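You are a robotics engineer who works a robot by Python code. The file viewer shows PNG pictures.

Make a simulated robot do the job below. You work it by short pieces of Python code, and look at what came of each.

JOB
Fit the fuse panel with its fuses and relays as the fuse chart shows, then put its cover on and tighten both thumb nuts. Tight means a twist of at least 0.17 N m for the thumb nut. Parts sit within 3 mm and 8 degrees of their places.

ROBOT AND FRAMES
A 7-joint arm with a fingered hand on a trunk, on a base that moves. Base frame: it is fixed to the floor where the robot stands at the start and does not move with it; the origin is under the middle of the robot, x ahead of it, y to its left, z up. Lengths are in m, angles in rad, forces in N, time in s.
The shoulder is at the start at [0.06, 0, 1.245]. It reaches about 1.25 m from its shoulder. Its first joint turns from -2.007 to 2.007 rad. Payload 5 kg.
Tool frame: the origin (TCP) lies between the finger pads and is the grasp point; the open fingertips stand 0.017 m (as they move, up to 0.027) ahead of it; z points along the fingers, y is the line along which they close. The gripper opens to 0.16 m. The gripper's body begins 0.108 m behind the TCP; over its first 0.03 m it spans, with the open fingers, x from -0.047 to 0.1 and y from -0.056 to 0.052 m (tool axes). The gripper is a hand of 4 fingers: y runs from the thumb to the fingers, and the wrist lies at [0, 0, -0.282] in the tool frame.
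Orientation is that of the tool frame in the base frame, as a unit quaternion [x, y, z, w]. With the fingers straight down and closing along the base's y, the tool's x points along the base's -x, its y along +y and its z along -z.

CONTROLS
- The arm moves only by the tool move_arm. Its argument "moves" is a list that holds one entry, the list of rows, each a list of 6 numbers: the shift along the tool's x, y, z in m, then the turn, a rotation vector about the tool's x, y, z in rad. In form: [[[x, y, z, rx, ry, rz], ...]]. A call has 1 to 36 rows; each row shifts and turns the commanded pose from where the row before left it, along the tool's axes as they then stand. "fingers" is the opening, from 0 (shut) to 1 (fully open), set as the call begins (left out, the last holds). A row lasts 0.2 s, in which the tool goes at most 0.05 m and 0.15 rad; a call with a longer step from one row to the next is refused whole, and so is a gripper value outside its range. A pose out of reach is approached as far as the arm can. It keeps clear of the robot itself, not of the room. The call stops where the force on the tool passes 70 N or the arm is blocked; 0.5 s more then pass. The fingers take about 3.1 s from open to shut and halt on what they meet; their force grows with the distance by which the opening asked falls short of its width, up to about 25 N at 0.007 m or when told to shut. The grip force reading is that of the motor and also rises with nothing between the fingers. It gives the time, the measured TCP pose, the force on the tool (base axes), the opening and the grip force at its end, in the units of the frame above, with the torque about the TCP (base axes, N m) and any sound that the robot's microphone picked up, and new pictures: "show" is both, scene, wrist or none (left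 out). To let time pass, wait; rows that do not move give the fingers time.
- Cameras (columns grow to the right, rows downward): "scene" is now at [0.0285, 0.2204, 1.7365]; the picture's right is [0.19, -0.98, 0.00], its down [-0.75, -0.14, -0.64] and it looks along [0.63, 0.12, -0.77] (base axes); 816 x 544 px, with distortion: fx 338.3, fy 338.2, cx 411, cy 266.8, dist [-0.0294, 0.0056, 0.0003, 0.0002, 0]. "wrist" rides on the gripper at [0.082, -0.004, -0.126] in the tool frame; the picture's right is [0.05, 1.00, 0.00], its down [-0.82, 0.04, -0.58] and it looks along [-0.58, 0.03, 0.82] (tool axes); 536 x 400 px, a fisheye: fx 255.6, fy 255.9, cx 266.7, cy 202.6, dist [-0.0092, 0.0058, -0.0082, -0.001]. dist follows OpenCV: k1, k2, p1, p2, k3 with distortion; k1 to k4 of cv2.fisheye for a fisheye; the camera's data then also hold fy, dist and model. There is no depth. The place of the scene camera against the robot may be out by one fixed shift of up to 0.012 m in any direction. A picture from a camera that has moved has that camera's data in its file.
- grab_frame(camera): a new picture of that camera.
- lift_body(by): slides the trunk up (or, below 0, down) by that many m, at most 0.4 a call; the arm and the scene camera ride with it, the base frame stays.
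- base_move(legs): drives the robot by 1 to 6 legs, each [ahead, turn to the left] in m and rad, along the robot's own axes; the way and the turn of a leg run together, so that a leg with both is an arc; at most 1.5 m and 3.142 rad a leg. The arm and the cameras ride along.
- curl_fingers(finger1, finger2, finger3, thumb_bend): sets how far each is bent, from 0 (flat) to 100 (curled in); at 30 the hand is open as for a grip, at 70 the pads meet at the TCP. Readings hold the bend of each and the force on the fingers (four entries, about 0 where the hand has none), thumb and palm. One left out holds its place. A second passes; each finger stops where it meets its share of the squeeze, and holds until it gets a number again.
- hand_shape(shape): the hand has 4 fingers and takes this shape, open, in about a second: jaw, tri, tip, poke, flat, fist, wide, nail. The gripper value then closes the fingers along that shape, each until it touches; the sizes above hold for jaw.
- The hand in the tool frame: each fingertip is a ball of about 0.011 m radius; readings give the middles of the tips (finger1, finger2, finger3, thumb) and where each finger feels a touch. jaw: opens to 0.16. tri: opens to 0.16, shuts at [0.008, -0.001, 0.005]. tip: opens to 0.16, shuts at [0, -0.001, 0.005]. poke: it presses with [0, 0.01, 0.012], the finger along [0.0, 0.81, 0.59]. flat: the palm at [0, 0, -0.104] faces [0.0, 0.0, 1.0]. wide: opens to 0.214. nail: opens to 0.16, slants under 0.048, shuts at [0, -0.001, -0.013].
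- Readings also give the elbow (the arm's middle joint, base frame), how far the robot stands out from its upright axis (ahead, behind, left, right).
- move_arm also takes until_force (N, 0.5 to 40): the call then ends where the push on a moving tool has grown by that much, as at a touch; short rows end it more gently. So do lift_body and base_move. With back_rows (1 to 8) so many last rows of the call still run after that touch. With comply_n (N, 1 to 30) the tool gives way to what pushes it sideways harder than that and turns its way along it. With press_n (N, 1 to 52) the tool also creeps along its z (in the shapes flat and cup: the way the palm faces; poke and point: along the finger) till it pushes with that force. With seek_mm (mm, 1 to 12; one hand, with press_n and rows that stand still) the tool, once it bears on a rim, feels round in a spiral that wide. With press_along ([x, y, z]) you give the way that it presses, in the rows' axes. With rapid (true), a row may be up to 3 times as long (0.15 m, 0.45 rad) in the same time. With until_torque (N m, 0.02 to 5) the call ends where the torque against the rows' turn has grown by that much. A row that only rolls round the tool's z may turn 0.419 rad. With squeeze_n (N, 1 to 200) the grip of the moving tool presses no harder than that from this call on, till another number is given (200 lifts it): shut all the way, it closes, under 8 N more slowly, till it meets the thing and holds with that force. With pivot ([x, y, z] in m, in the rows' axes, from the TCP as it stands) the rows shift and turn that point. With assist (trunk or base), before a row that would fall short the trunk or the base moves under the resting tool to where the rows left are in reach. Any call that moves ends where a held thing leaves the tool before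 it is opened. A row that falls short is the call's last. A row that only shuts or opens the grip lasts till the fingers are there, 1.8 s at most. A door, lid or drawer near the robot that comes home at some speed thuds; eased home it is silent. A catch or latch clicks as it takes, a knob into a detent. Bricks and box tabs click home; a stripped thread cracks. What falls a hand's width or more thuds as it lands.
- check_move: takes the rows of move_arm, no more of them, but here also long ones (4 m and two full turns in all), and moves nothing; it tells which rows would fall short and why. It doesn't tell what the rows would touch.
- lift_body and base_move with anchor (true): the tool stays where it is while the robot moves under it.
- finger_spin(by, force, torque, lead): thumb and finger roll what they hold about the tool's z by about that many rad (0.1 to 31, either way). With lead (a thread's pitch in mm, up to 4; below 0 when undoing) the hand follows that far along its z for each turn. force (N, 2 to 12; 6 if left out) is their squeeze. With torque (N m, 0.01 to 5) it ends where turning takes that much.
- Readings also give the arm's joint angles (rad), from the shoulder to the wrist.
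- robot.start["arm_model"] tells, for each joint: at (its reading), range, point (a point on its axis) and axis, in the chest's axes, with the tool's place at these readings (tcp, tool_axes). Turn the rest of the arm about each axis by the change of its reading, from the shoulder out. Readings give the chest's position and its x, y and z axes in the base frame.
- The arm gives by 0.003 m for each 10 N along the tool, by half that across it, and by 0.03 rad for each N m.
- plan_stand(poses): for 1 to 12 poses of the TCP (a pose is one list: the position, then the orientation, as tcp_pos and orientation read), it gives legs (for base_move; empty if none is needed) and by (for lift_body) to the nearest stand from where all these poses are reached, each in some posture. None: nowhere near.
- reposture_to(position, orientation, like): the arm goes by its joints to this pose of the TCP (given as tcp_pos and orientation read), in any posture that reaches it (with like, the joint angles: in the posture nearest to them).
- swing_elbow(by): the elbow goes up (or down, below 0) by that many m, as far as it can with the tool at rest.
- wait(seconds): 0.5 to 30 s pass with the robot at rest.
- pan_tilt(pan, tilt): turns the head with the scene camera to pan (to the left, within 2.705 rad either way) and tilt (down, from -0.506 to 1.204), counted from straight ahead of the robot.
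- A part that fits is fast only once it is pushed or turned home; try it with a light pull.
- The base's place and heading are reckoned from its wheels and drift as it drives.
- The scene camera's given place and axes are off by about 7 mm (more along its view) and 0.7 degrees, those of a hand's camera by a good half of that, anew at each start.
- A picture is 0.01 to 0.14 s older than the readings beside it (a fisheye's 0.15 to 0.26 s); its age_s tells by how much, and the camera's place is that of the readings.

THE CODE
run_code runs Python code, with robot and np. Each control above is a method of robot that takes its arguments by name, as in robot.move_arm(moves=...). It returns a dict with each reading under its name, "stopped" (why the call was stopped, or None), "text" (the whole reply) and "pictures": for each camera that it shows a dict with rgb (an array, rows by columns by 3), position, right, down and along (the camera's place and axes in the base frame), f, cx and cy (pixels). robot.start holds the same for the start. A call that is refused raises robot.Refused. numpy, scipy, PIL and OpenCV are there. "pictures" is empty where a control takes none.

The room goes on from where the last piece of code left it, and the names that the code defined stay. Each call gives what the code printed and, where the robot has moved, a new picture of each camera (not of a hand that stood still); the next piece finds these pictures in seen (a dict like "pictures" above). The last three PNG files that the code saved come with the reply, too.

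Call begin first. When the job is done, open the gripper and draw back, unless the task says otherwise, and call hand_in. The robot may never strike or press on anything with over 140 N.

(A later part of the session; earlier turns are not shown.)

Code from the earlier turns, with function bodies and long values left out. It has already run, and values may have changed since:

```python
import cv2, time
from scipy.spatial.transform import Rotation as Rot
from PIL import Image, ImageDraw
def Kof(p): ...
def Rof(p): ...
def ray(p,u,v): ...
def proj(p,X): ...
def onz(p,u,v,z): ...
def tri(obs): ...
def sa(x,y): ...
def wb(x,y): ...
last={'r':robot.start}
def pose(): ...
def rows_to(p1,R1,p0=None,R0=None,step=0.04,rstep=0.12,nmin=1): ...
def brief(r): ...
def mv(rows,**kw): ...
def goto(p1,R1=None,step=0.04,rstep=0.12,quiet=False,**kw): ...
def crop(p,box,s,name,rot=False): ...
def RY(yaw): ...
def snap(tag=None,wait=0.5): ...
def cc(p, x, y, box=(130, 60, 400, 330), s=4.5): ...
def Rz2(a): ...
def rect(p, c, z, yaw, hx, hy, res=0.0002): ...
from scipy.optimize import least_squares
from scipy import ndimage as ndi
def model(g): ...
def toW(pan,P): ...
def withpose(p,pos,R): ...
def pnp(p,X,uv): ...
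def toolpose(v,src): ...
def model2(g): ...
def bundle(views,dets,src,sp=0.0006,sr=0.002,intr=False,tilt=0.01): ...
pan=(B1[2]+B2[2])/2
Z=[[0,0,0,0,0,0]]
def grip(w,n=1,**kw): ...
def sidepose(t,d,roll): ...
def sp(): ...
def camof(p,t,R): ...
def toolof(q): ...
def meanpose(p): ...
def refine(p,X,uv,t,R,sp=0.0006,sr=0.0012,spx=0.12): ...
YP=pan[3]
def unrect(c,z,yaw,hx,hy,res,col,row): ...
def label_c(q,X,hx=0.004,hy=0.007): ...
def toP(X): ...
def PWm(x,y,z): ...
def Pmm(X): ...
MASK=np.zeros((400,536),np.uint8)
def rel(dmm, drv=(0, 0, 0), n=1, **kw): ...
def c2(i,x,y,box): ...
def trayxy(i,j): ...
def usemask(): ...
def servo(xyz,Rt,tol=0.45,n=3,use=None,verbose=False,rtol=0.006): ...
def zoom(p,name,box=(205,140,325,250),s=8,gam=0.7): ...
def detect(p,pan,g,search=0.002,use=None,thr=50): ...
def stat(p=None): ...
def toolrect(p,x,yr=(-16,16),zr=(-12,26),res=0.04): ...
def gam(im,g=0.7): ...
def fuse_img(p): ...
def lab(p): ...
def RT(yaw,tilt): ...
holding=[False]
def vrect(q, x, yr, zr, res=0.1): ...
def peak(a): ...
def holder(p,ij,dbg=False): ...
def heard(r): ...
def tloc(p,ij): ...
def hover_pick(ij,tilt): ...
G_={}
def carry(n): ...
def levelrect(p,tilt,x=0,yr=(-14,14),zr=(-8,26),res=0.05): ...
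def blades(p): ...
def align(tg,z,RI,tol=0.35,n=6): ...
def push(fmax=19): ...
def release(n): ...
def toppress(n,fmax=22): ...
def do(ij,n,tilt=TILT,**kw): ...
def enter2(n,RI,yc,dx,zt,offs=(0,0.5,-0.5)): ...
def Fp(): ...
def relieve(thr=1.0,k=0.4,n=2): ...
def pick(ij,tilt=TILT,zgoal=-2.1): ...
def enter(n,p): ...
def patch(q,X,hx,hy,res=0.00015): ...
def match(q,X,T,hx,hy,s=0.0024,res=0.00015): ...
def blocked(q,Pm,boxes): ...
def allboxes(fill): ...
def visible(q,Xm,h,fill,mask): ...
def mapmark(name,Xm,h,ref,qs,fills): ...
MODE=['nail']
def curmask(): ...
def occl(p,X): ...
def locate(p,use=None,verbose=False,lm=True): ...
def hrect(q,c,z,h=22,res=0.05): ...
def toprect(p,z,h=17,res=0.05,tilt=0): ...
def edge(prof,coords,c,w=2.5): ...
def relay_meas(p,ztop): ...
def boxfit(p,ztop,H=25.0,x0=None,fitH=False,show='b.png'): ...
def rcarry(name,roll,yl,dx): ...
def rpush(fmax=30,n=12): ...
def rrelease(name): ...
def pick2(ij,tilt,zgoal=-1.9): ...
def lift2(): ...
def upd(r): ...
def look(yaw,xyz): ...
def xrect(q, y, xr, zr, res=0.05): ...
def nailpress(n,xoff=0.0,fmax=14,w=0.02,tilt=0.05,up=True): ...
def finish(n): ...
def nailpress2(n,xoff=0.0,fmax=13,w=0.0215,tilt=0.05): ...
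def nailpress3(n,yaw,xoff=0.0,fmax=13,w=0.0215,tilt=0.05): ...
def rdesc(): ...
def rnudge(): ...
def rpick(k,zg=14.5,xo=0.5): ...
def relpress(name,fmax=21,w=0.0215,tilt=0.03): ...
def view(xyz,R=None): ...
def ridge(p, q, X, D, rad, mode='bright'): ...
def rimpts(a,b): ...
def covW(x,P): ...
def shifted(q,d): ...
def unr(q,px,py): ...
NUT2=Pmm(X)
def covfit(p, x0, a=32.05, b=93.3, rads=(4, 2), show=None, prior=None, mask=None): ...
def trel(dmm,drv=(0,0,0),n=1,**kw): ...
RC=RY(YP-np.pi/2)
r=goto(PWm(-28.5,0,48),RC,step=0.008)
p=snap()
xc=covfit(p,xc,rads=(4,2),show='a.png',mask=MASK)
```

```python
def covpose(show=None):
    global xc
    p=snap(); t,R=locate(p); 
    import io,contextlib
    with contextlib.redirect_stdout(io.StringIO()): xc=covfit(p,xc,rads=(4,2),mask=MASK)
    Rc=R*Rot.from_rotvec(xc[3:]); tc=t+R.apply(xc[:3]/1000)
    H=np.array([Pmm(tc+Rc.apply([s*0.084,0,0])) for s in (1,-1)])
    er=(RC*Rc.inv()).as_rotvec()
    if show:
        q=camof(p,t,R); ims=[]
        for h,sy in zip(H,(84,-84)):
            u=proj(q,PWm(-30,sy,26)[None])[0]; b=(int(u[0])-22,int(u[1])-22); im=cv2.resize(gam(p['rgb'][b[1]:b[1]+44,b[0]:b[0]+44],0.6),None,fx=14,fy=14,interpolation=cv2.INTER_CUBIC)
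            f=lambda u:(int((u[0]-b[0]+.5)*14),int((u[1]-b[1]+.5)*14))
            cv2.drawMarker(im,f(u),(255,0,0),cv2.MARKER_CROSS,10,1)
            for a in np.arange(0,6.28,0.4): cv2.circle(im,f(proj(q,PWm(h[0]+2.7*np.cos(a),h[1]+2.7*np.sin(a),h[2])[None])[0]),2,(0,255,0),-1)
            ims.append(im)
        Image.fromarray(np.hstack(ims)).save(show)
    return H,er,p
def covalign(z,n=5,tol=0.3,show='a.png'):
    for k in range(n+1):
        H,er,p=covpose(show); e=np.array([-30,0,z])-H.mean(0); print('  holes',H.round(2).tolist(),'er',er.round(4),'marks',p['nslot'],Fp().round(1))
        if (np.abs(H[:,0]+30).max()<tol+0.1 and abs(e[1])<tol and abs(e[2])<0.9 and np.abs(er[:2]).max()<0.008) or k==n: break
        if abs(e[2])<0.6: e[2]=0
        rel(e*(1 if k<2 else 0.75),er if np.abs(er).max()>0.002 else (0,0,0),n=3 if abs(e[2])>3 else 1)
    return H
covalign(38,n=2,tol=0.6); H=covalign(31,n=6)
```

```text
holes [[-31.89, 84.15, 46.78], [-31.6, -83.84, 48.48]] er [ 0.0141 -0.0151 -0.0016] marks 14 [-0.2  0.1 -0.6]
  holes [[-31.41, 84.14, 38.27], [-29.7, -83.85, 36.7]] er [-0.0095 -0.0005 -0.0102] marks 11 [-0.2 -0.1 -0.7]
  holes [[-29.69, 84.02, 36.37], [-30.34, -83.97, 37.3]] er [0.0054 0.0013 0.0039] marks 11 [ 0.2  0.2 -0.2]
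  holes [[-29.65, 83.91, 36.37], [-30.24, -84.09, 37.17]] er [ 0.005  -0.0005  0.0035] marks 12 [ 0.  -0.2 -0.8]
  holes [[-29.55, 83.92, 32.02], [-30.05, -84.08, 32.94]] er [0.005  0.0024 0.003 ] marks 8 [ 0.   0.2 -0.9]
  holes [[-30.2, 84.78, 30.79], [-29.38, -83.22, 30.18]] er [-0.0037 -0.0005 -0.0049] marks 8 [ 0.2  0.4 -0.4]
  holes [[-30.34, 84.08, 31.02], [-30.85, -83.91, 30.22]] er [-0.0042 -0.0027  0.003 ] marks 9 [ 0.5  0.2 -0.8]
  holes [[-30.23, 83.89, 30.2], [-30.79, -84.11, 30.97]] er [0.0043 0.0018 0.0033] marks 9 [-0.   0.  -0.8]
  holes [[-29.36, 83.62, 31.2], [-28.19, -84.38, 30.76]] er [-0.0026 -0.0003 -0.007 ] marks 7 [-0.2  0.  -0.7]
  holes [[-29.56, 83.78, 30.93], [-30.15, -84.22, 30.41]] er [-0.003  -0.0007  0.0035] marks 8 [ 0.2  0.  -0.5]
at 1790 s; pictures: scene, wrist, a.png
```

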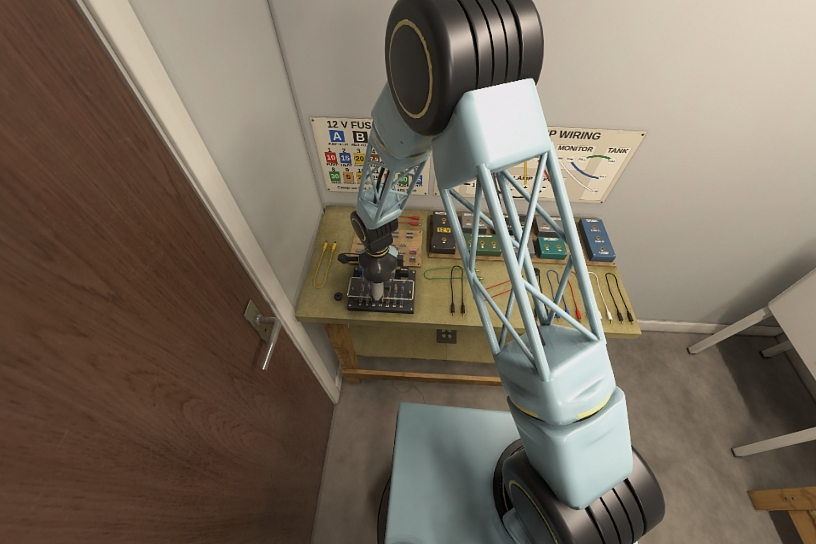

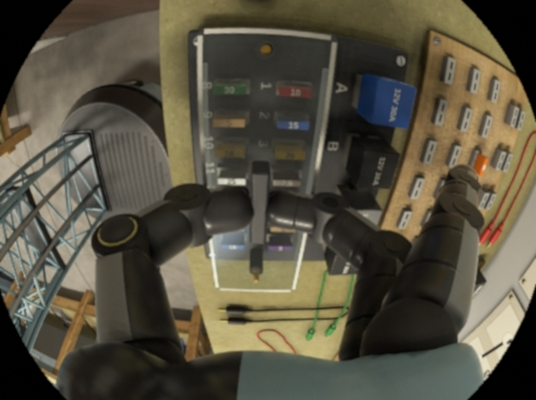

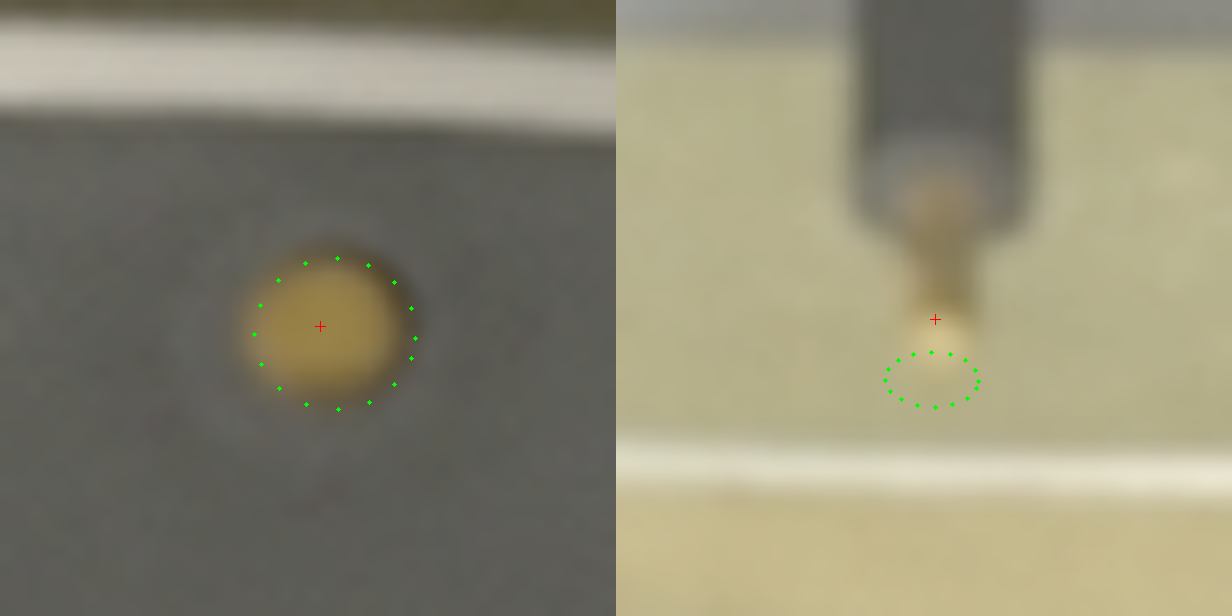

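```python
for k in range(5):
    H0=H; r=rel((0,0,-1.8),n=3,until_force=2); H,er,p=covpose('a.png'); print('  holes',H.round(2).tolist(),'in hand',xc.round(3),Fp().round(1),last['r']['wrist_torque'],r['stopped'])
    if r['stopped'] or Fp()[2]>0.8 or abs(H[0,2]-H[1,2])>2.5: break
```

```text
holes [[-30.64, 84.27, 29.45], [-30.4, -83.73, 28.87]] in hand [-0.06  -1.537  0.164  0.018 -0.005 -0.006] [ 0.3  0.1 -1. ] [0.0, 0.01, 0.01] None
  holes [[-30.21, 84.16, 27.63], [-30.14, -83.84, 27.36]] in hand [-0.081 -1.551  0.167  0.023 -0.007 -0.004] [ 0.1  0.2 -0.6] [0.01, -0.03, -0.01] None
  holes [[-29.95, 83.45, 25.1], [-30.17, -84.55, 24.97]] in hand [-0.094 -1.551  0.16   0.024 -0.007 -0.004] [-0.1 -0.1 -0.4] [0.02, -0.01, -0.04] None
  holes [[-30.63, 84.01, 23.07], [-30.21, -83.99, 22.94]] in hand [-0.086 -1.517  0.179  0.023 -0.007 -0.007] [ 0.  -0.6 -0.5] [0.01, -0.02, -0.01] None
  holes [[-30.07, 84.15, 20.01], [-29.21, -83.83, 22.41]] in hand [-0.327 -1.558  0.201  0.025 -0.022 -0.009] [ 0.1 -0.4 -1. ] [-0.03, 0.01, -0.01] None
at 1797 s; pictures: scene, wrist, a.png
```

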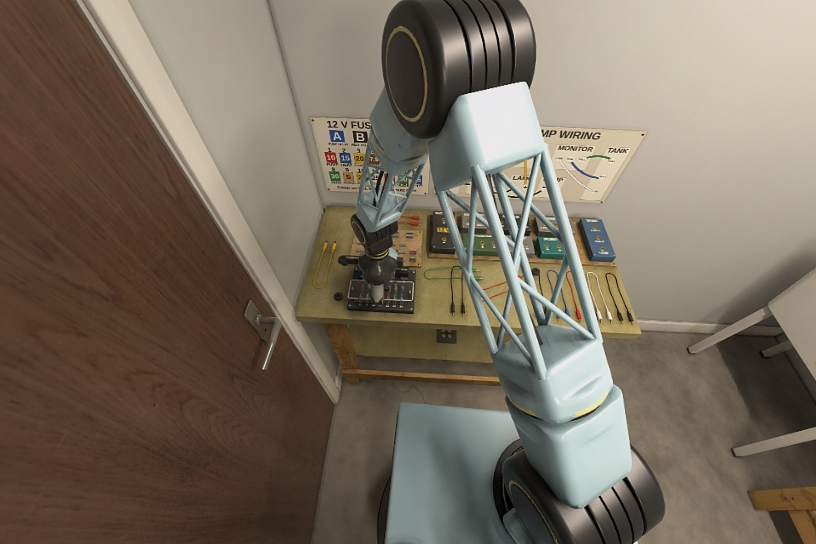

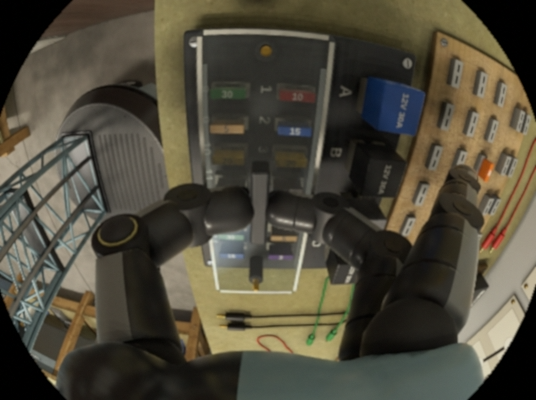

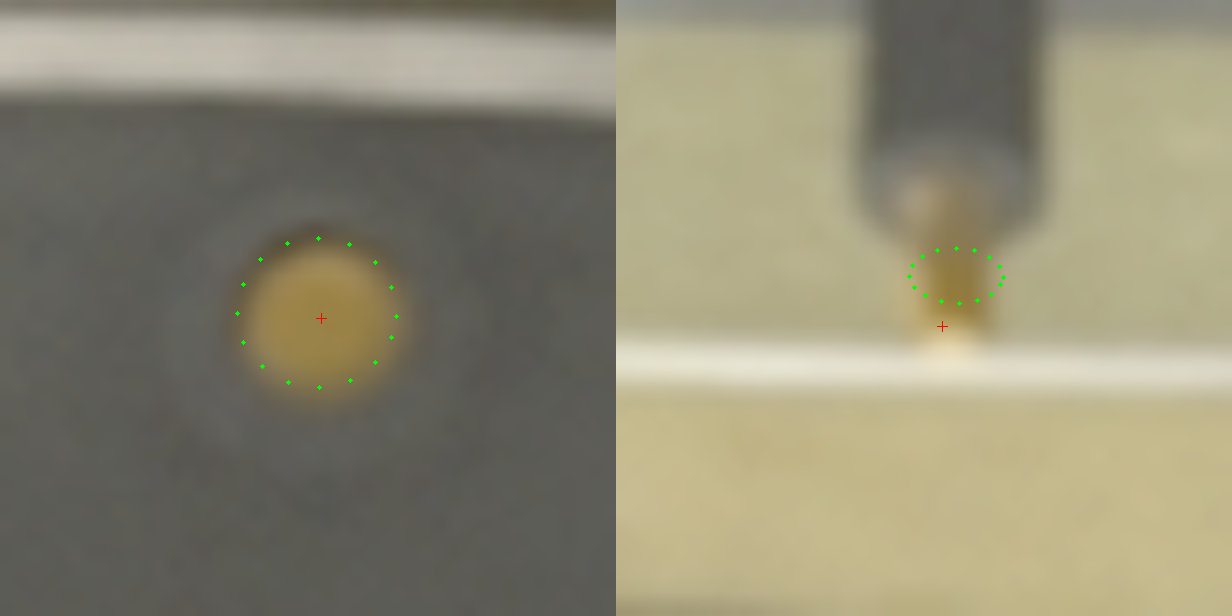

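```python
for k in range(6):
    r=rel((0,0,-1.3),n=3,until_force=2); H,er,p=covpose('a.png'); print('  holes',H.round(2).tolist(),'in hand',xc.round(3),Fp().round(1),last['r']['wrist_torque'],r['stopped'])
    if r['stopped'] or Fp()[2]>1.2 or abs(H[0,2]-H[1,2])>6: break
```

```text
holes [[-30.59, 83.56, 20.96], [-30.24, -84.44, 20.51]] in hand [-0.072 -1.532  0.142  0.022 -0.005 -0.007] [ 0.3 -0.  -0.3] [0.03, 0.0, 0.0] None
  holes [[-30.18, 84.12, 19.37], [-30.23, -83.88, 19.02]] in hand [-0.075 -1.544  0.126  0.023 -0.006 -0.004] [ 0.  -0.  -0.3] [0.0, -0.01, -0.02] None
  holes [[-30.07, 84.22, 19.44], [-30.43, -83.78, 19.01]] in hand [-0.111 -1.476 -0.047  0.022 -0.006 -0.004] [-0.2 -0.7  1.4] [0.0, 0.0, 0.05] stopped in row 3: the force on the tool changed by as much as was asked; the commanded pose now lies on the row's line, as far along as the tool got
at 1802 s; pictures: scene, wrist, a.png
```

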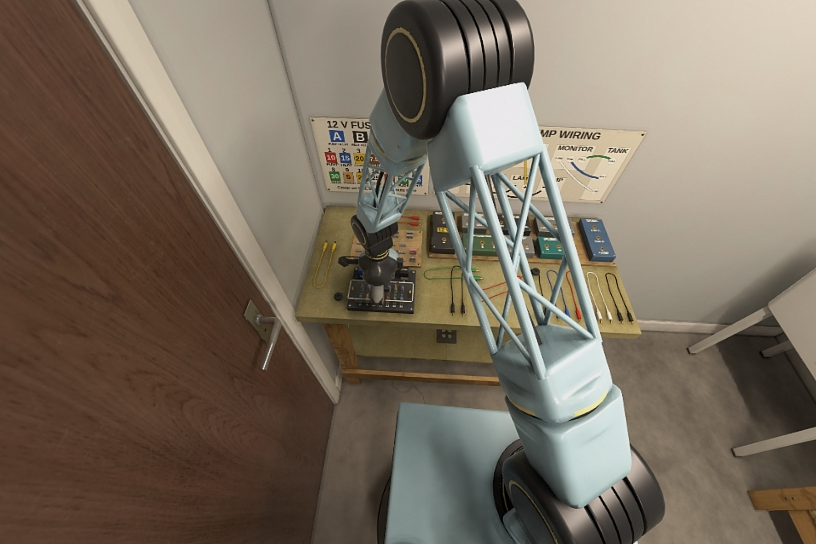

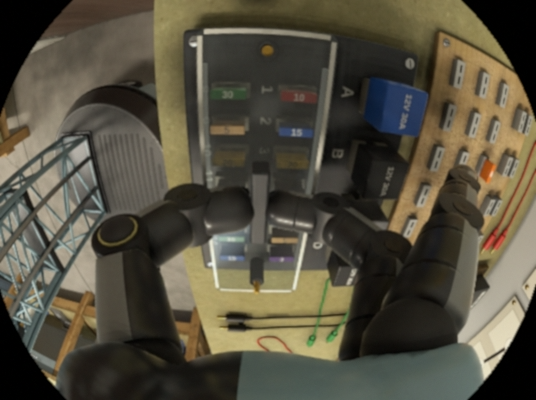

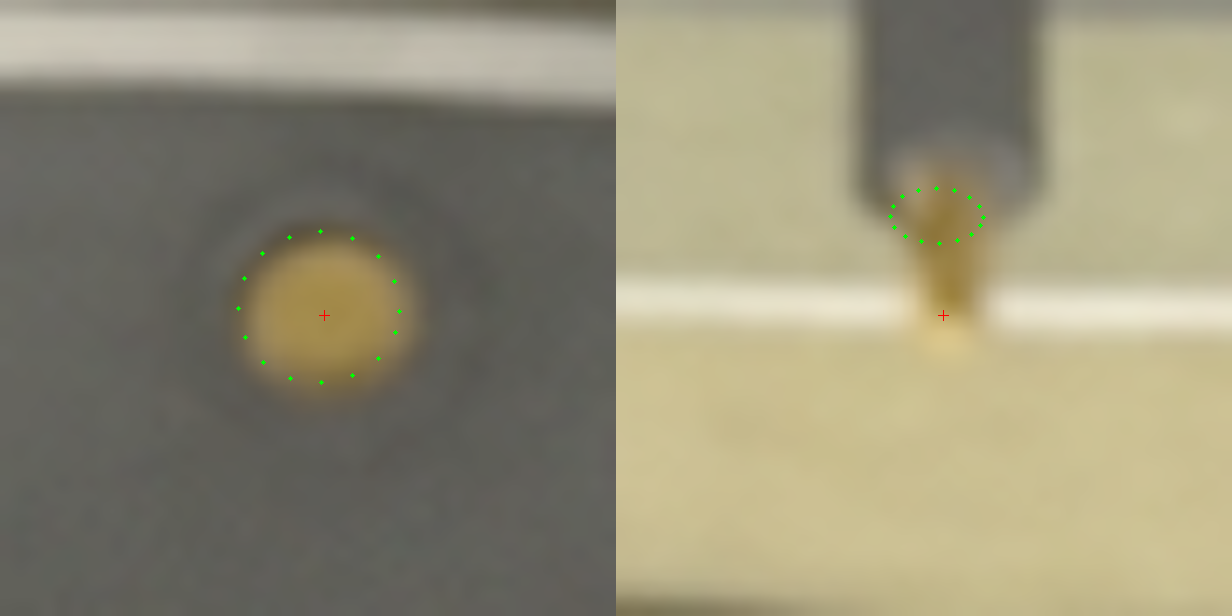

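```python
r=rel((0,0,-1.5),n=3); H,er,p=covpose(); print('  holes',H.round(2).tolist(),Fp().round(1))
rel((0,0,1.8),n=2); grip(0.022,n=6); stat(); holding[0]=False
rel((0,0,12),n=4); rel((0,0,20),n=3)
xc=xc+[0,0,32,0,0,0]; p=snap(); xc=covfit(p,xc,rads=(7,4,2),mask=MASK)
H,er,p=covpose('a.png'); print('  holes',H.round(2).tolist(),er.round(4)); COVH=H
```

```text
holes [[-30.59, 83.89, 19.29], [-30.21, -84.11, 18.71]] [ 0.4 -0.   3.1]
  F [-0.06, 0.13, -0.26] T [-0.01, -0.01, -0.01] ff [0.1, 0.0, 0.1, 0.1, 0.1, 0.0] gf 0.0 w 0.0211 bend [1.0, 70.0, 1.0, 54.0] touch None 
cover in tool [ 0.53 -2.1  32.87] [ 0.018  -0.0049 -0.0063] sd [0.037 0.041 0.114 0.004 0.001 0.001] n 43 rms 0.7
  holes [[-30.52, 84.24, 19.38], [-30.57, -83.76, 18.94]] [-0.0013 -0.0057  0.0003]
at 1809 s; pictures: scene, wrist, a.png
```

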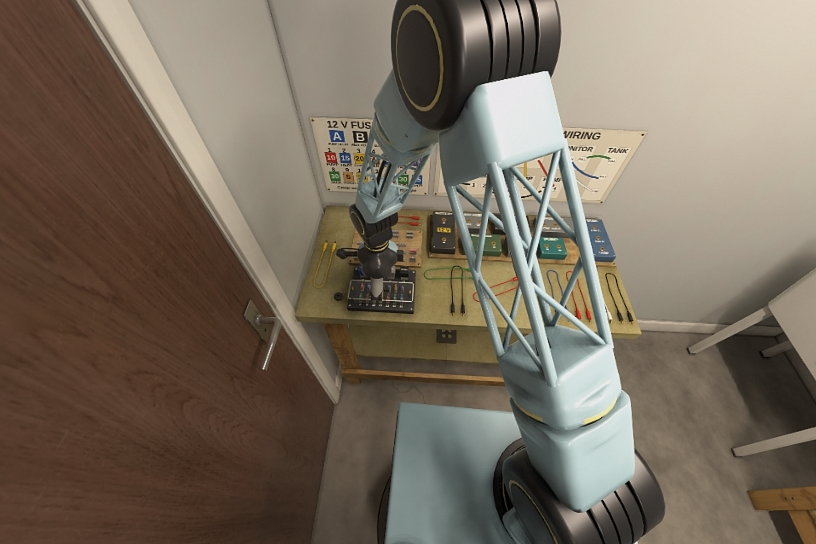

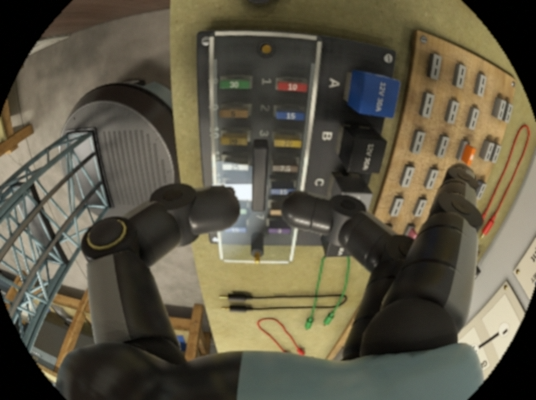

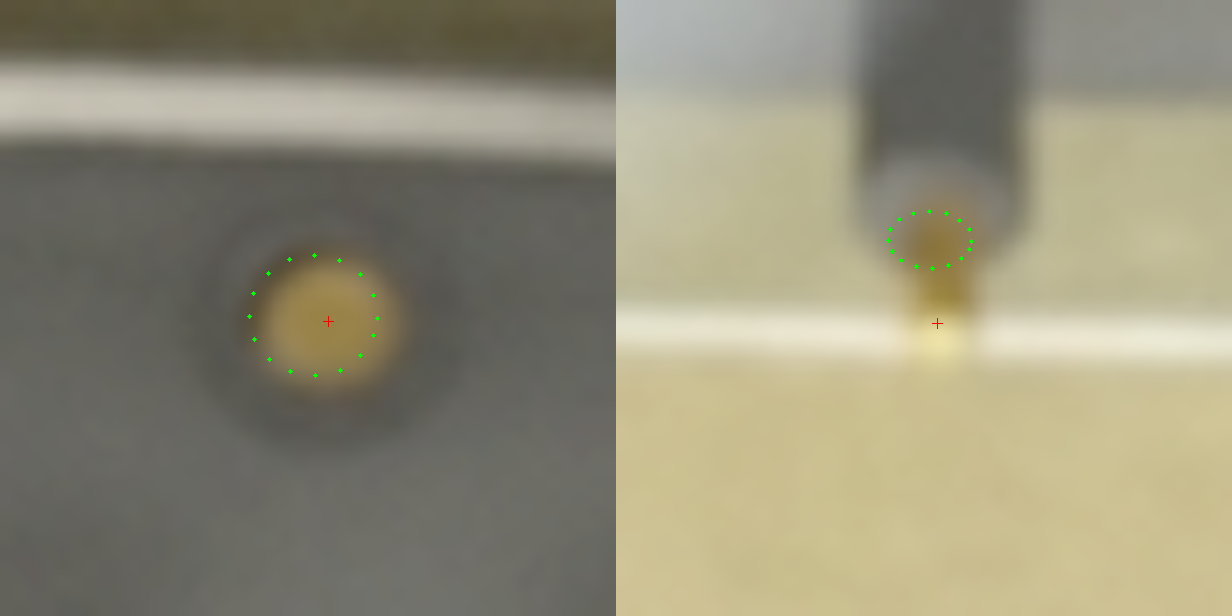

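```python
rel((0,0,40),n=2)
goto(PWm(-30,-200,100),RY(YP),rstep=0.14,quiet=True); upd(robot.hand_shape(shape='wide')); MODE[0]='open'
goto(PWm(20,-481,90),RY(YP),quiet=True)
Rp=RY(YP)*Rot.from_rotvec([0,-0.62,0])
print('cam off',Rz2(YP).T@Rp.apply([82,-4,-126])[:2],Rp.apply([82,-4,-126])[2])
SV=[view((85,-481,55),Rp)]; print(last['r']['joint angles'],Pmm(np.array(SV[0]['position'])))
SV.append(view((85,-481,25),Rp)); print(Pmm(np.array(SV[1]['position'])))
ims=[]
for q in SV:
    u=proj(q,PWm(NUT2[0],NUT2[1],-18)[None])[0]; b=(int(u[0])-35,int(u[1])-30)
    im=cv2.resize(gam(q['rgb'][b[1]:b[1]+60,b[0]:b[0]+70],0.6),None,fx=11,fy=11,interpolation=cv2.INTER_CUBIC)
    f=lambda u:(int((u[0]-b[0]+.5)*11),int((u[1]-b[1]+.5)*11))
    for z in (-13.5,-25):
        for a in np.arange(0,6.28,0.25): cv2.circle(im,f(proj(q,PWm(NUT2[0]+12*np.cos(a),NUT2[1]+12*np.sin(a),z)[None])[0]),2,(0,255,0) if z>-20 else (255,0,0),-1)
    ims.append(im[::-1,::-1])
Image.fromarray(np.hstack(ims)).save('a.png')
```

```text
cam off [-139.9485   -4.    ] 54.90380237542025
[0.246, 0.691, -0.089, 2.267, -0.546, -0.48, -1.332] [ -57.5408 -482.5306  109.3985]
[ -56.6998 -482.2571   76.2502]
at 1819 s; pictures: scene, wrist, a.png
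```

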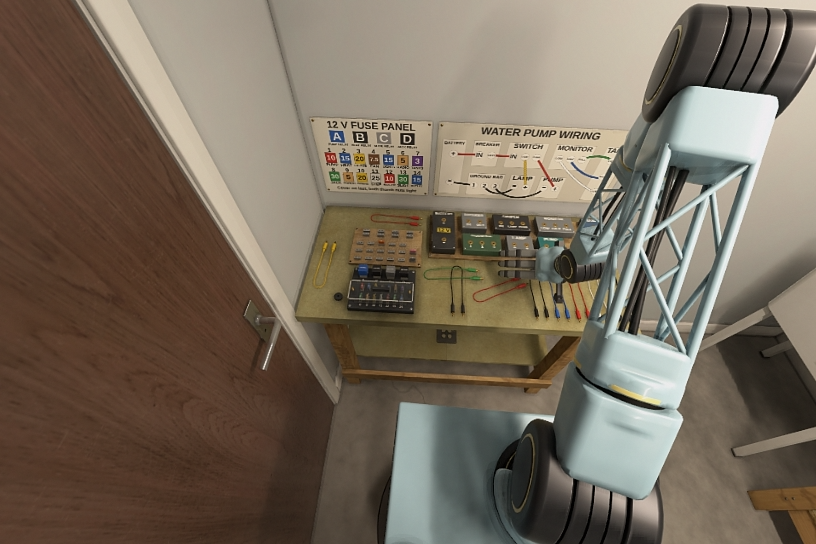

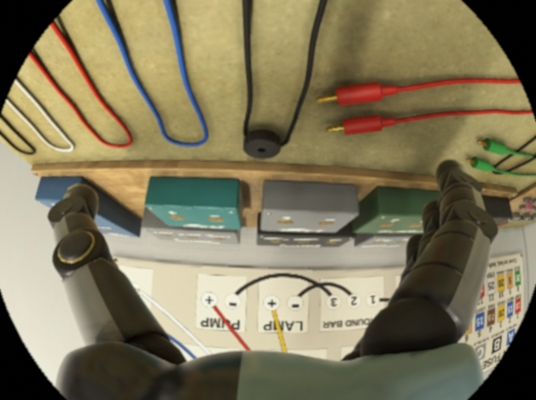

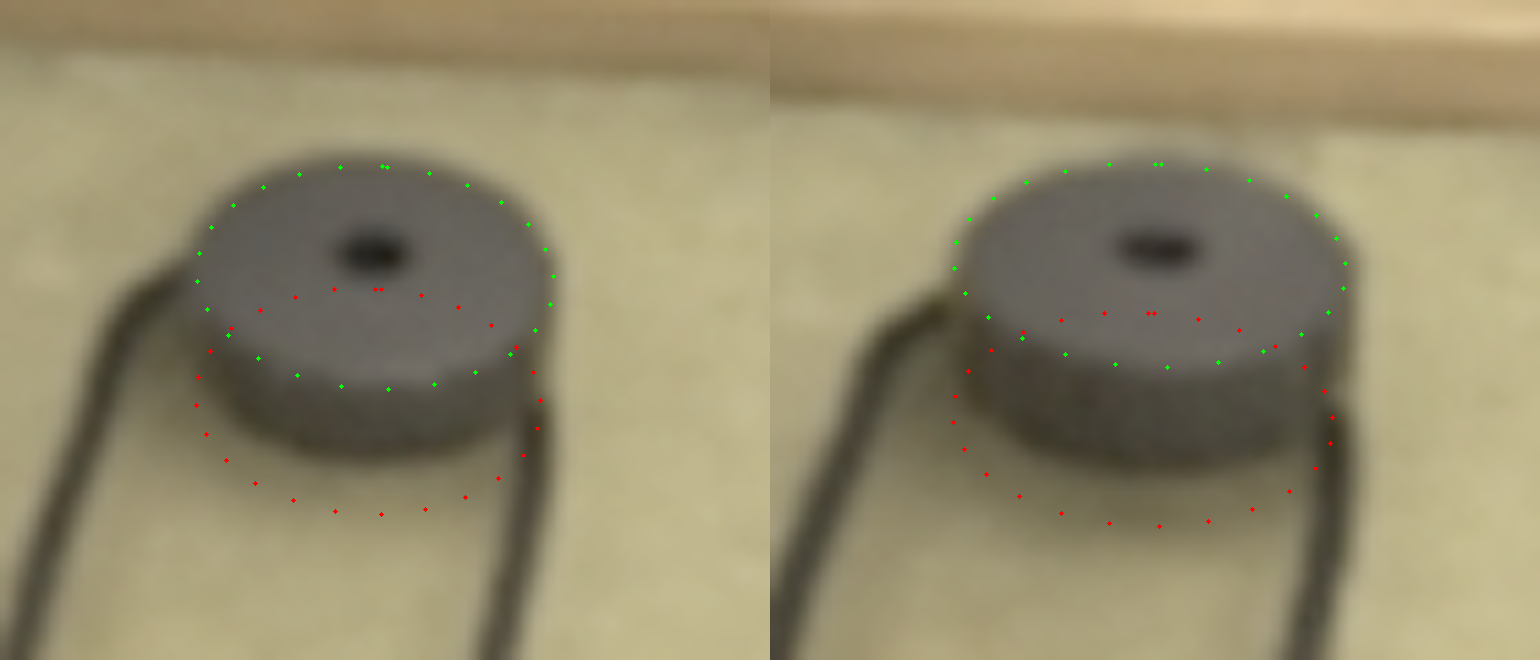

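```python
goto(PWm(70,-481,80),Rp,quiet=True); q=view((100,-470,90))
im=gam(rect(q,PWm(60,-470,0),pan[2]-0.023,YP,0.13,0.16,0.0003),0.8)
for xx in range(-60,191,20): cv2.putText(im,str(xx),(2,int((190-xx)/0.3)),0,0.45,(255,0,0),1)
for yy in range(-620,-319,40): cv2.putText(im,str(yy),(int((-310-yy)/0.3)-15,860),0,0.45,(255,0,0),1)
Image.fromarray(im).save('a.png')
upd(robot.hand_shape(shape='nail')); MODE[0]='nail'; grip(0.034,n=14,squeeze_n=200); r=last['r']; print(r['bend'],r['fingertips'])
b=r['bend']
r=upd(robot.curl_fingers(finger2=b[1]+3,thumb_bend=b[3]+3)); print(r['bend'],r['fingertips'])
r=upd(robot.curl_fingers(finger2=b[1]+6,thumb_bend=b[3]+6)); print(r['bend'],r['fingertips'])
grip(0.034,n=8); r=last['r']; print(r['bend'],r['fingertips'])
grip(0.022,n=8); r=last['r']; print(r['bend'],r['fingertips'])
```

```text
[2.0, 66.0, 2.0, 51.0] [[0.0298, 0.1225, -0.0127], [0.0002, 0.0278, -0.0114], [-0.0299, 0.1236, -0.0129], [0.0002, -0.0303, -0.0139]]
[2.0, 73.0, 2.0, 55.0] [[0.0298, 0.1225, -0.0127], [0.0, 0.0093, -0.0055], [-0.0299, 0.1236, -0.0129], [-0.0003, -0.0311, -0.0055]]
[2.0, 72.0, 2.0, 56.0] [[0.0298, 0.1225, -0.0127], [-0.0005, 0.0059, 0.0028], [-0.0299, 0.1236, -0.0129], [-0.0002, -0.0359, 0.0025]]
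[3.0, 66.0, 3.0, 52.0] [[0.0302, 0.1206, -0.0117], [0.0004, 0.0282, -0.0116], [-0.0299, 0.121, -0.012], [0.0002, -0.0295, -0.0134]]
[1.0, 70.0, 1.0, 55.0] [[0.0293, 0.1247, -0.0149], [-0.0001, 0.0206, -0.0113], [-0.0304, 0.1244, -0.0151], [-0.0005, -0.024, -0.0134]]
at 1836 s; pictures: scene, wrist, a.png
```

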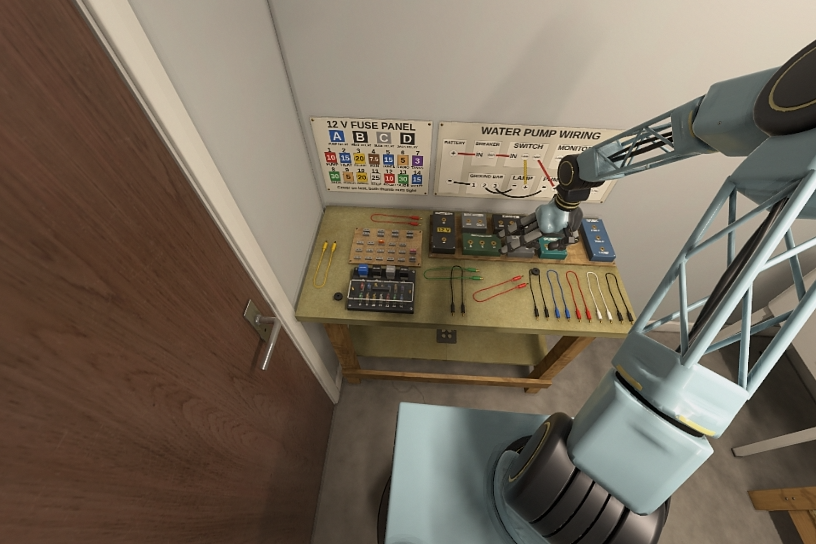

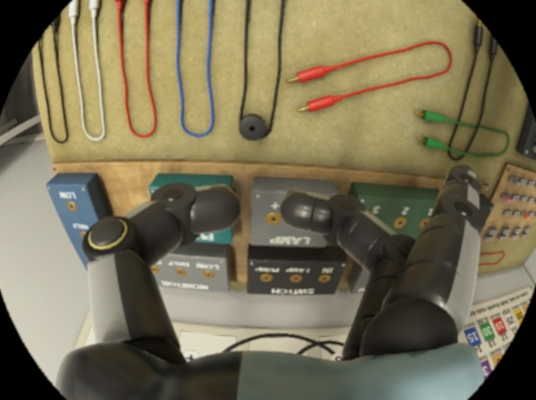

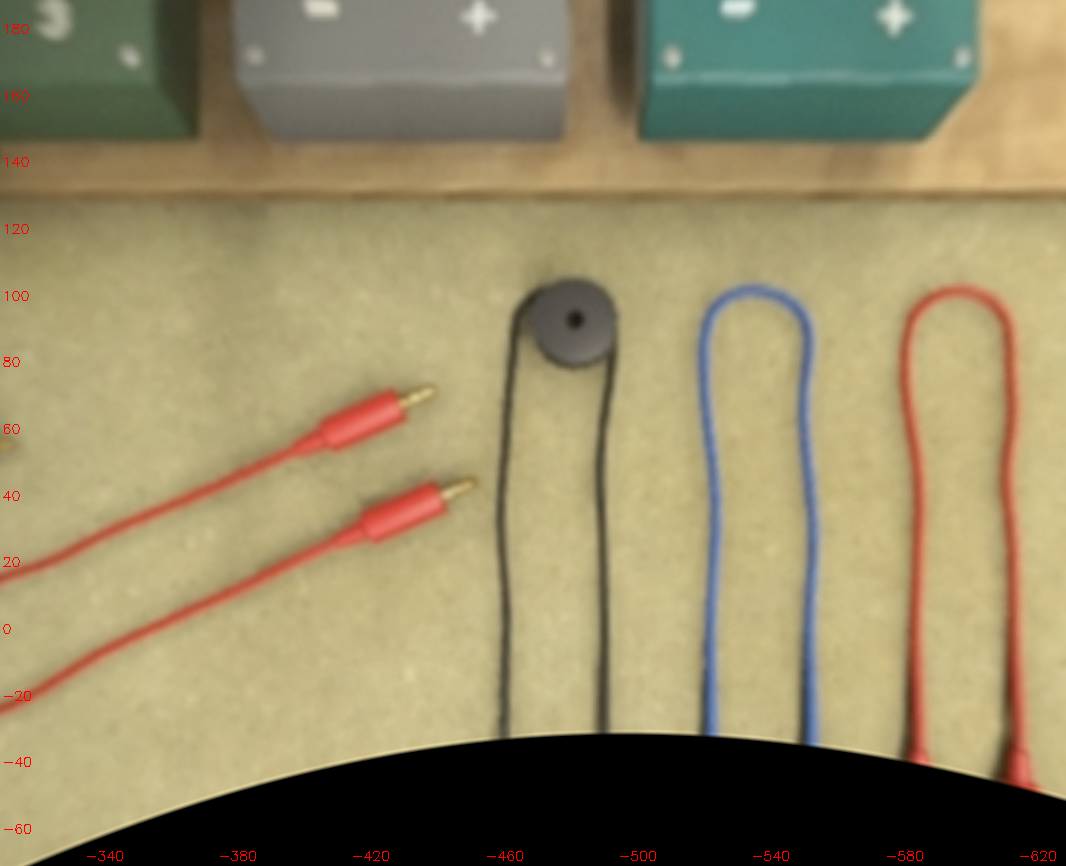

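```python
def holepx(p,u0,rad=7):
    g=p['rgb'].astype(np.float32).mean(2); u=np.array(u0,float)
    d=ndi.gaussian_filter(g,5.0)-ndi.gaussian_filter(g,2.0)
    loc=ndi.maximum_filter(ndi.gaussian_filter(g,1.0),3)
    y0,x0=int(round(u[1])),int(round(u[0])); w=ndi.gaussian_filter(g,1.8)[y0-rad:y0+rad+1,x0-rad:x0+rad+1]
    a,b=np.unravel_index(w.argmin(),w.shape); u=np.array([x0-rad+b,y0-rad+a],float)
    yy,xx=np.mgrid[int(u[1])-8:int(u[1])+9,int(u[0])-8:int(u[0])+9]; v=g[yy,xx]; m=np.hypot(xx-u[0],yy-u[1])<8.2
    def f(x):
        r=np.hypot((xx-x[0]),(yy-x[1])/x[6]); return (x[2]+x[7]*(xx-u[0])+x[8]*(yy-u[1])-x[3]/(1+np.exp((r-x[4])/abs(x[5])))-v)[m]
    s=least_squares(f,[u[0],u[1],np.median(v),np.median(v)-v.min(),3.5,0.8,0.85,0,0]); return s.x[:2],s.x
RN=RY(YP+0.1); grip(0.034,n=5)
obs=[]
for xyz in [(NUT2[0]+45,NUT2[1],75),(NUT2[0]-25,NUT2[1],45),(NUT2[0],NUT2[1],40),(NUT2[0],NUT2[1],8)]:
    q=view(xyz,RN); u,fx=holepx(q,proj(q,PWm(*NUT2)[None])[0]); obs.append((q,u[0],u[1])); print(u.round(2),fx.round(2)[2:7],Pmm(onz(q,u[0],u[1],pan[2]+NUT2[2]/1000)).round(2))
X,e=tri(obs); print(Pmm(X).round(2),e)
zoom(q,'a.png',box=(205,130,345,250),s=6)
```

```text
[268.05  95.  ] [68.25 42.09  3.08  0.66  0.96] [  92.27 -482.24  -13.7 ]
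[259.37 186.48] [53.39 50.6   2.64  0.68  0.91] [  91.36 -481.81  -13.7 ]
[263.45 158.75] [61.41 52.38  3.07  0.73  0.82] [  91.29 -481.79  -13.7 ]
[263.15 183.69] [56.53 48.15  3.75  0.65  0.87] [  91.14 -481.01  -13.7 ]
[  92.54 -481.58  -15.91] [0.0006, 0.0002, 0.0002, 0.0008]
at 1843 s; pictures: scene, wrist, a.png
```

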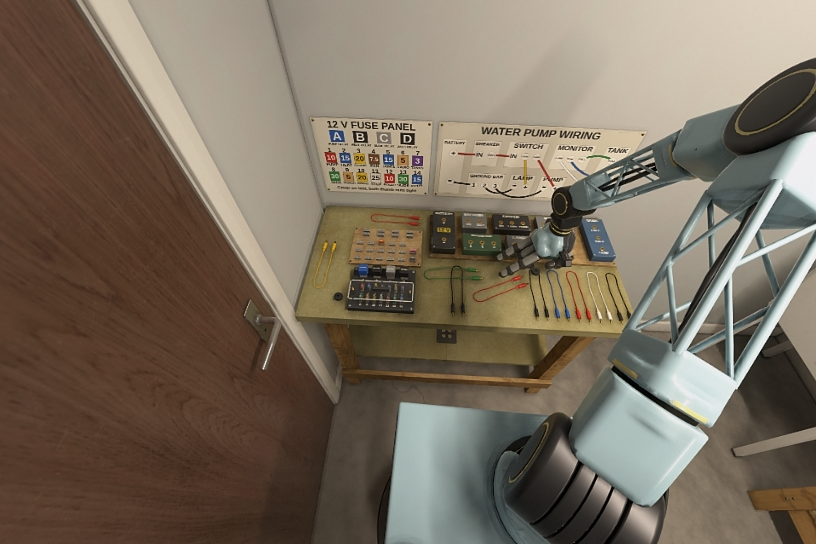

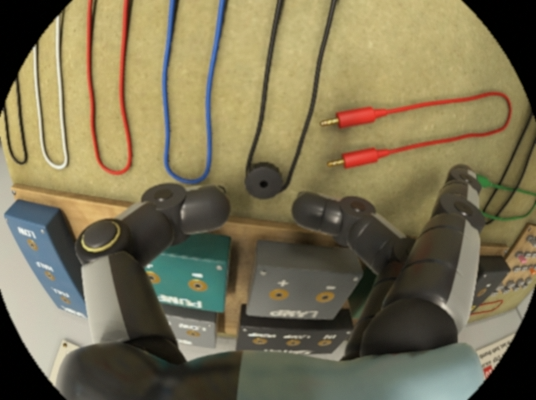

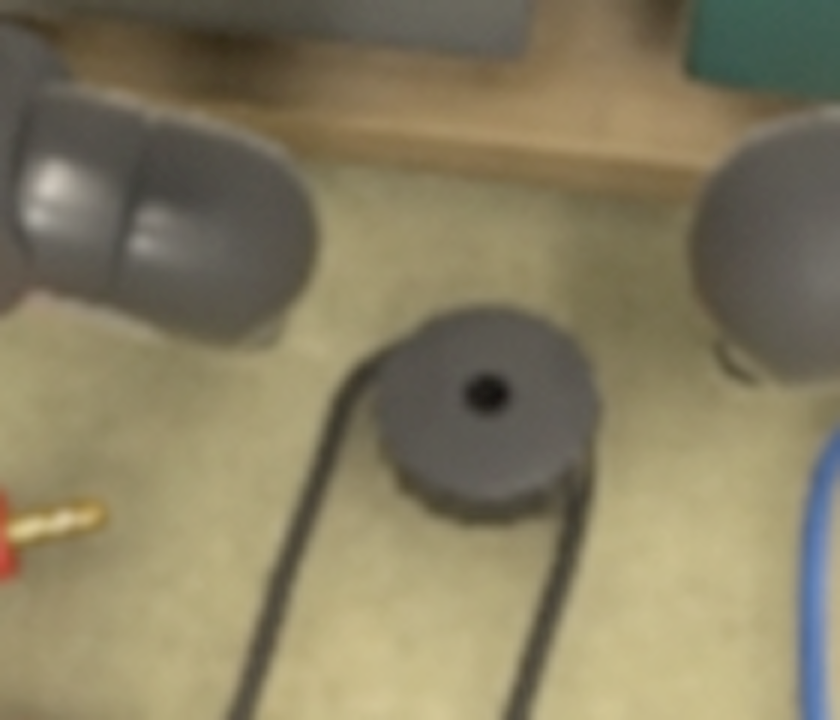

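```python
def nutloc(p,ztool,u0=None):
    q=camof(p,np.zeros(3),Rot.identity())
    if u0 is None: u0=proj(q,np.array([[0,-0.001,ztool/1000]]))[0]
    u,fx=holepx(p,u0); return onz(q,u[0],u[1],ztool/1000)*1000,u
def tz(p,zp): 
    t,R=meanpose(p); return Pmm(t)[2]-zp
NT=-14.3
goto(PWm(91.6,-481.0,-6),RN,step=0.005,quiet=True); p=snap(); X,u=nutloc(p,tz(p,NT)); print(X.round(2))
trel((X[0],X[1]+0.7,9),n=5,until_force=2); p=snap(); X,u=nutloc(p,tz(p,NT)); print(X.round(2)); stat()
trel((X[0],X[1]+0.7,3),n=3,until_force=2)
for k in range(8):
    r=trel((0,0,1.5),n=3,until_force=2); p=snap(); X,u=nutloc(p,tz(p,NT)); print(X.round(2),Pmm(meanpose(p)[0]).round(1)); stat()
    if last['r']['mean force'][2]>1.5: break
zoom(p,'a.png',box=(205,150,345,260),s=6)
```

```text
[ 0.96 -2.05  7.95]
[-0.29 -0.72 -1.18]
  F [0.04, 0.14, 0.28] T [0.04, 0.01, -0.02] ff [0.0, 0.0, 0.0, 0.0, 0.0, 0.1] gf 0.0 w 0.0316 bend [1.0, 66.0, 1.0, 51.0] touch None 
[ 0.63 -1.09 -4.69] [  92. -480.  -19.]
  F [0.12, -0.32, 0.46] T [-0.01, -0.02, 0.0] ff [0.0, 0.1, 0.0, 0.0, 0.1, 0.0] gf 0.0 w 0.0316 bend [1.0, 66.0, 1.0, 51.0] touch None 
[-0.28 -0.91 -6.01] [  91.5 -480.7  -20.3]
  F [-0.08, -0.21, 0.19] T [-0.02, -0.02, 0.0] ff [0.1, 0.1, 0.1, 0.0, 0.0, 0.0] gf 0.0 w 0.0316 bend [1.0, 66.0, 1.0, 51.0] touch None 
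[ 0.36 -0.8  -8.13] [  92.2 -481.2  -22.4]
  F [0.25, 0.08, 0.2] T [0.01, -0.02, 0.01] ff [0.0, 0.0, 0.0, 0.0, 0.1, 0.0] gf 0.1 w 0.0316 bend [1.0, 66.0, 1.0, 51.0] touch None 
[-0.16 -0.7  -8.67] [  91.5 -481.2  -23. ]
  F [0.17, 0.23, -0.5] T [0.01, -0.02, -0.01] ff [0.0, 0.1, 0.0, 0.0, 0.0, 0.0] gf 0.0 w 0.0316 bend [1.0, 66.0, 1.0, 51.0] touch None 
[  0.32  -0.73 -10.61] [  91.6 -480.4  -24.9]
  F [0.14, 0.02, 0.23] T [-0.01, 0.0, 0.0] ff [0.0, 0.0, 0.0, 0.0, 0.0, 0.0] gf 0.1 w 0.0316 bend [1.0, 66.0, 1.0, 51.0] touch None 
[  0.07  -0.7  -11.79] [  92.4 -482.   -26.1]
  F [0.11, 0.24, 0.23] T [0.03, 0.03, 0.0] ff [0.1, 0.3, 0.1, 0.1, 0.0, 0.1] gf 0.0 w 0.0316 bend [1.0, 66.0, 1.0, 51.0] touch None 
[  0.05  -0.8  -11.68] [  92.4 -481.9  -26. ]
  F [-0.1, 0.17, 1.59] T [-0.01, 0.02, 0.0] ff [0.0, 2.0, 0.1, 0.0, 0.0, 0.1] gf 0.1 w 0.0337 bend [1.0, 66.0, 1.0, 51.0] touch [None, [-0.0003, 0.021, -0.0013], None, None]
at 1857 s; pictures: scene, wrist, a.png
```

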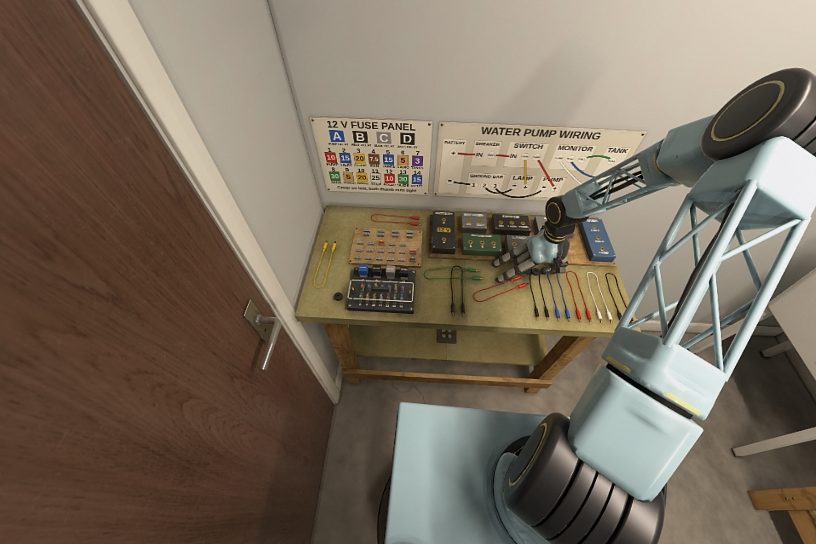

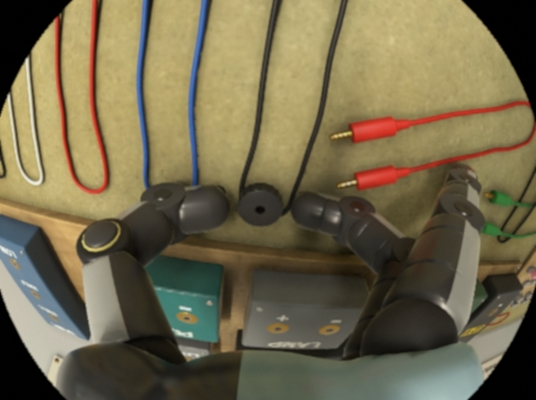

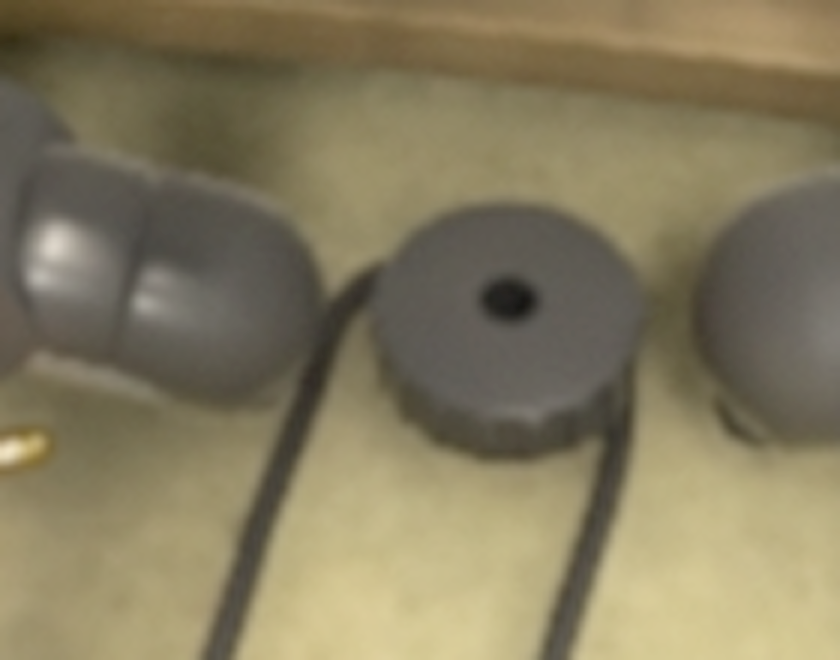

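```python
trel((0,0,0.5),(-0.025,0,0),n=2); p=snap(); stat()
G_['np0']=p
grip(0.019,n=1,squeeze_n=5); upd(robot.wait(seconds=0.5)); stat(); print(last['r']['fingertips'])
p1=snap(); X,u=nutloc(p1,-12.0); print(X.round(2))
upd(robot.curl_fingers(finger1=0,finger3=0)); mv(Z*2,squeeze_n=200); upd(robot.wait(seconds=0.7)); stat()
ims=[zoom(p1,None,box=(215,160,315,250),s=6)]
for i in range(2):
    r=rel((0,0,4),n=4); p=snap(wait=0.7); stat(); X,u=nutloc(p,-12.0); print(X.round(2)); ims.append(zoom(p,None,box=(215,160,315,250),s=6))
Image.fromarray(np.hstack(ims)).save('a.png')
```

```text
F [-0.2, -0.66, 2.8] T [-0.04, -0.02, -0.02] ff [0.0, 0.5, 0.0, 0.0, 2.3, 0.0] gf 0.1 w 0.0345 bend [1.0, 66.0, 1.0, 51.0] touch [None, [0.0009, 0.022, -0.0011], None, [0.0002, -0.0295, -0.0017]] 
  F [0.09, -0.7, 2.41] T [-0.07, -0.03, 0.04] ff [0.0, 2.6, 0.0, 0.1, 4.3, 0.0] gf 4.8 w 0.0227 bend [5.0, 71.0, 6.0, 54.0] touch [None, [0.0002, 0.0111, -0.012], None, [0.0015, -0.0187, -0.01]] 
[[0.0296, 0.1213, -0.011], [0.0, 0.0194, -0.0118], [-0.0305, 0.1199, -0.0107], [0.0001, -0.0252, -0.0151]]
[  0.56  -2.18 -12.  ]
  F [0.62, 0.34, 2.4] T [-0.06, -0.02, -0.01] ff [0.1, 4.0, 0.0, 0.0, 6.5, 0.0] gf 5.3 w 0.1392 bend [0.0, 71.0, 0.0, 54.0] touch [None, [0.0003, 0.011, -0.0111], None, [0.0017, -0.0182, -0.0092]] 
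  F [-0.23, 0.1, -0.13] T [0.02, 0.0, 0.03] ff [0.1, 3.6, 0.0, 0.0, 3.5, 0.0] gf 3.9 w 0.1396 bend [0.0, 71.0, 0.0, 54.0] touch [None, [0.0, 0.0103, -0.012], None, [0.0028, -0.0145, -0.014]] 
[  0.85  -2.6  -12.  ]
  F [-0.19, 0.02, -0.55] T [-0.04, -0.02, -0.04] ff [0.0, 3.6, 0.0, 0.1, 3.5, 0.0] gf 4.2 w 0.1396 bend [0.0, 71.0, 0.0, 54.0] touch [None, [-0.0006, 0.0101, -0.0124], None, [0.0025, -0.0149, -0.0135]] 
[  0.84  -2.6  -12.  ]
at 1867 s; pictures: scene, wrist, a.png
```

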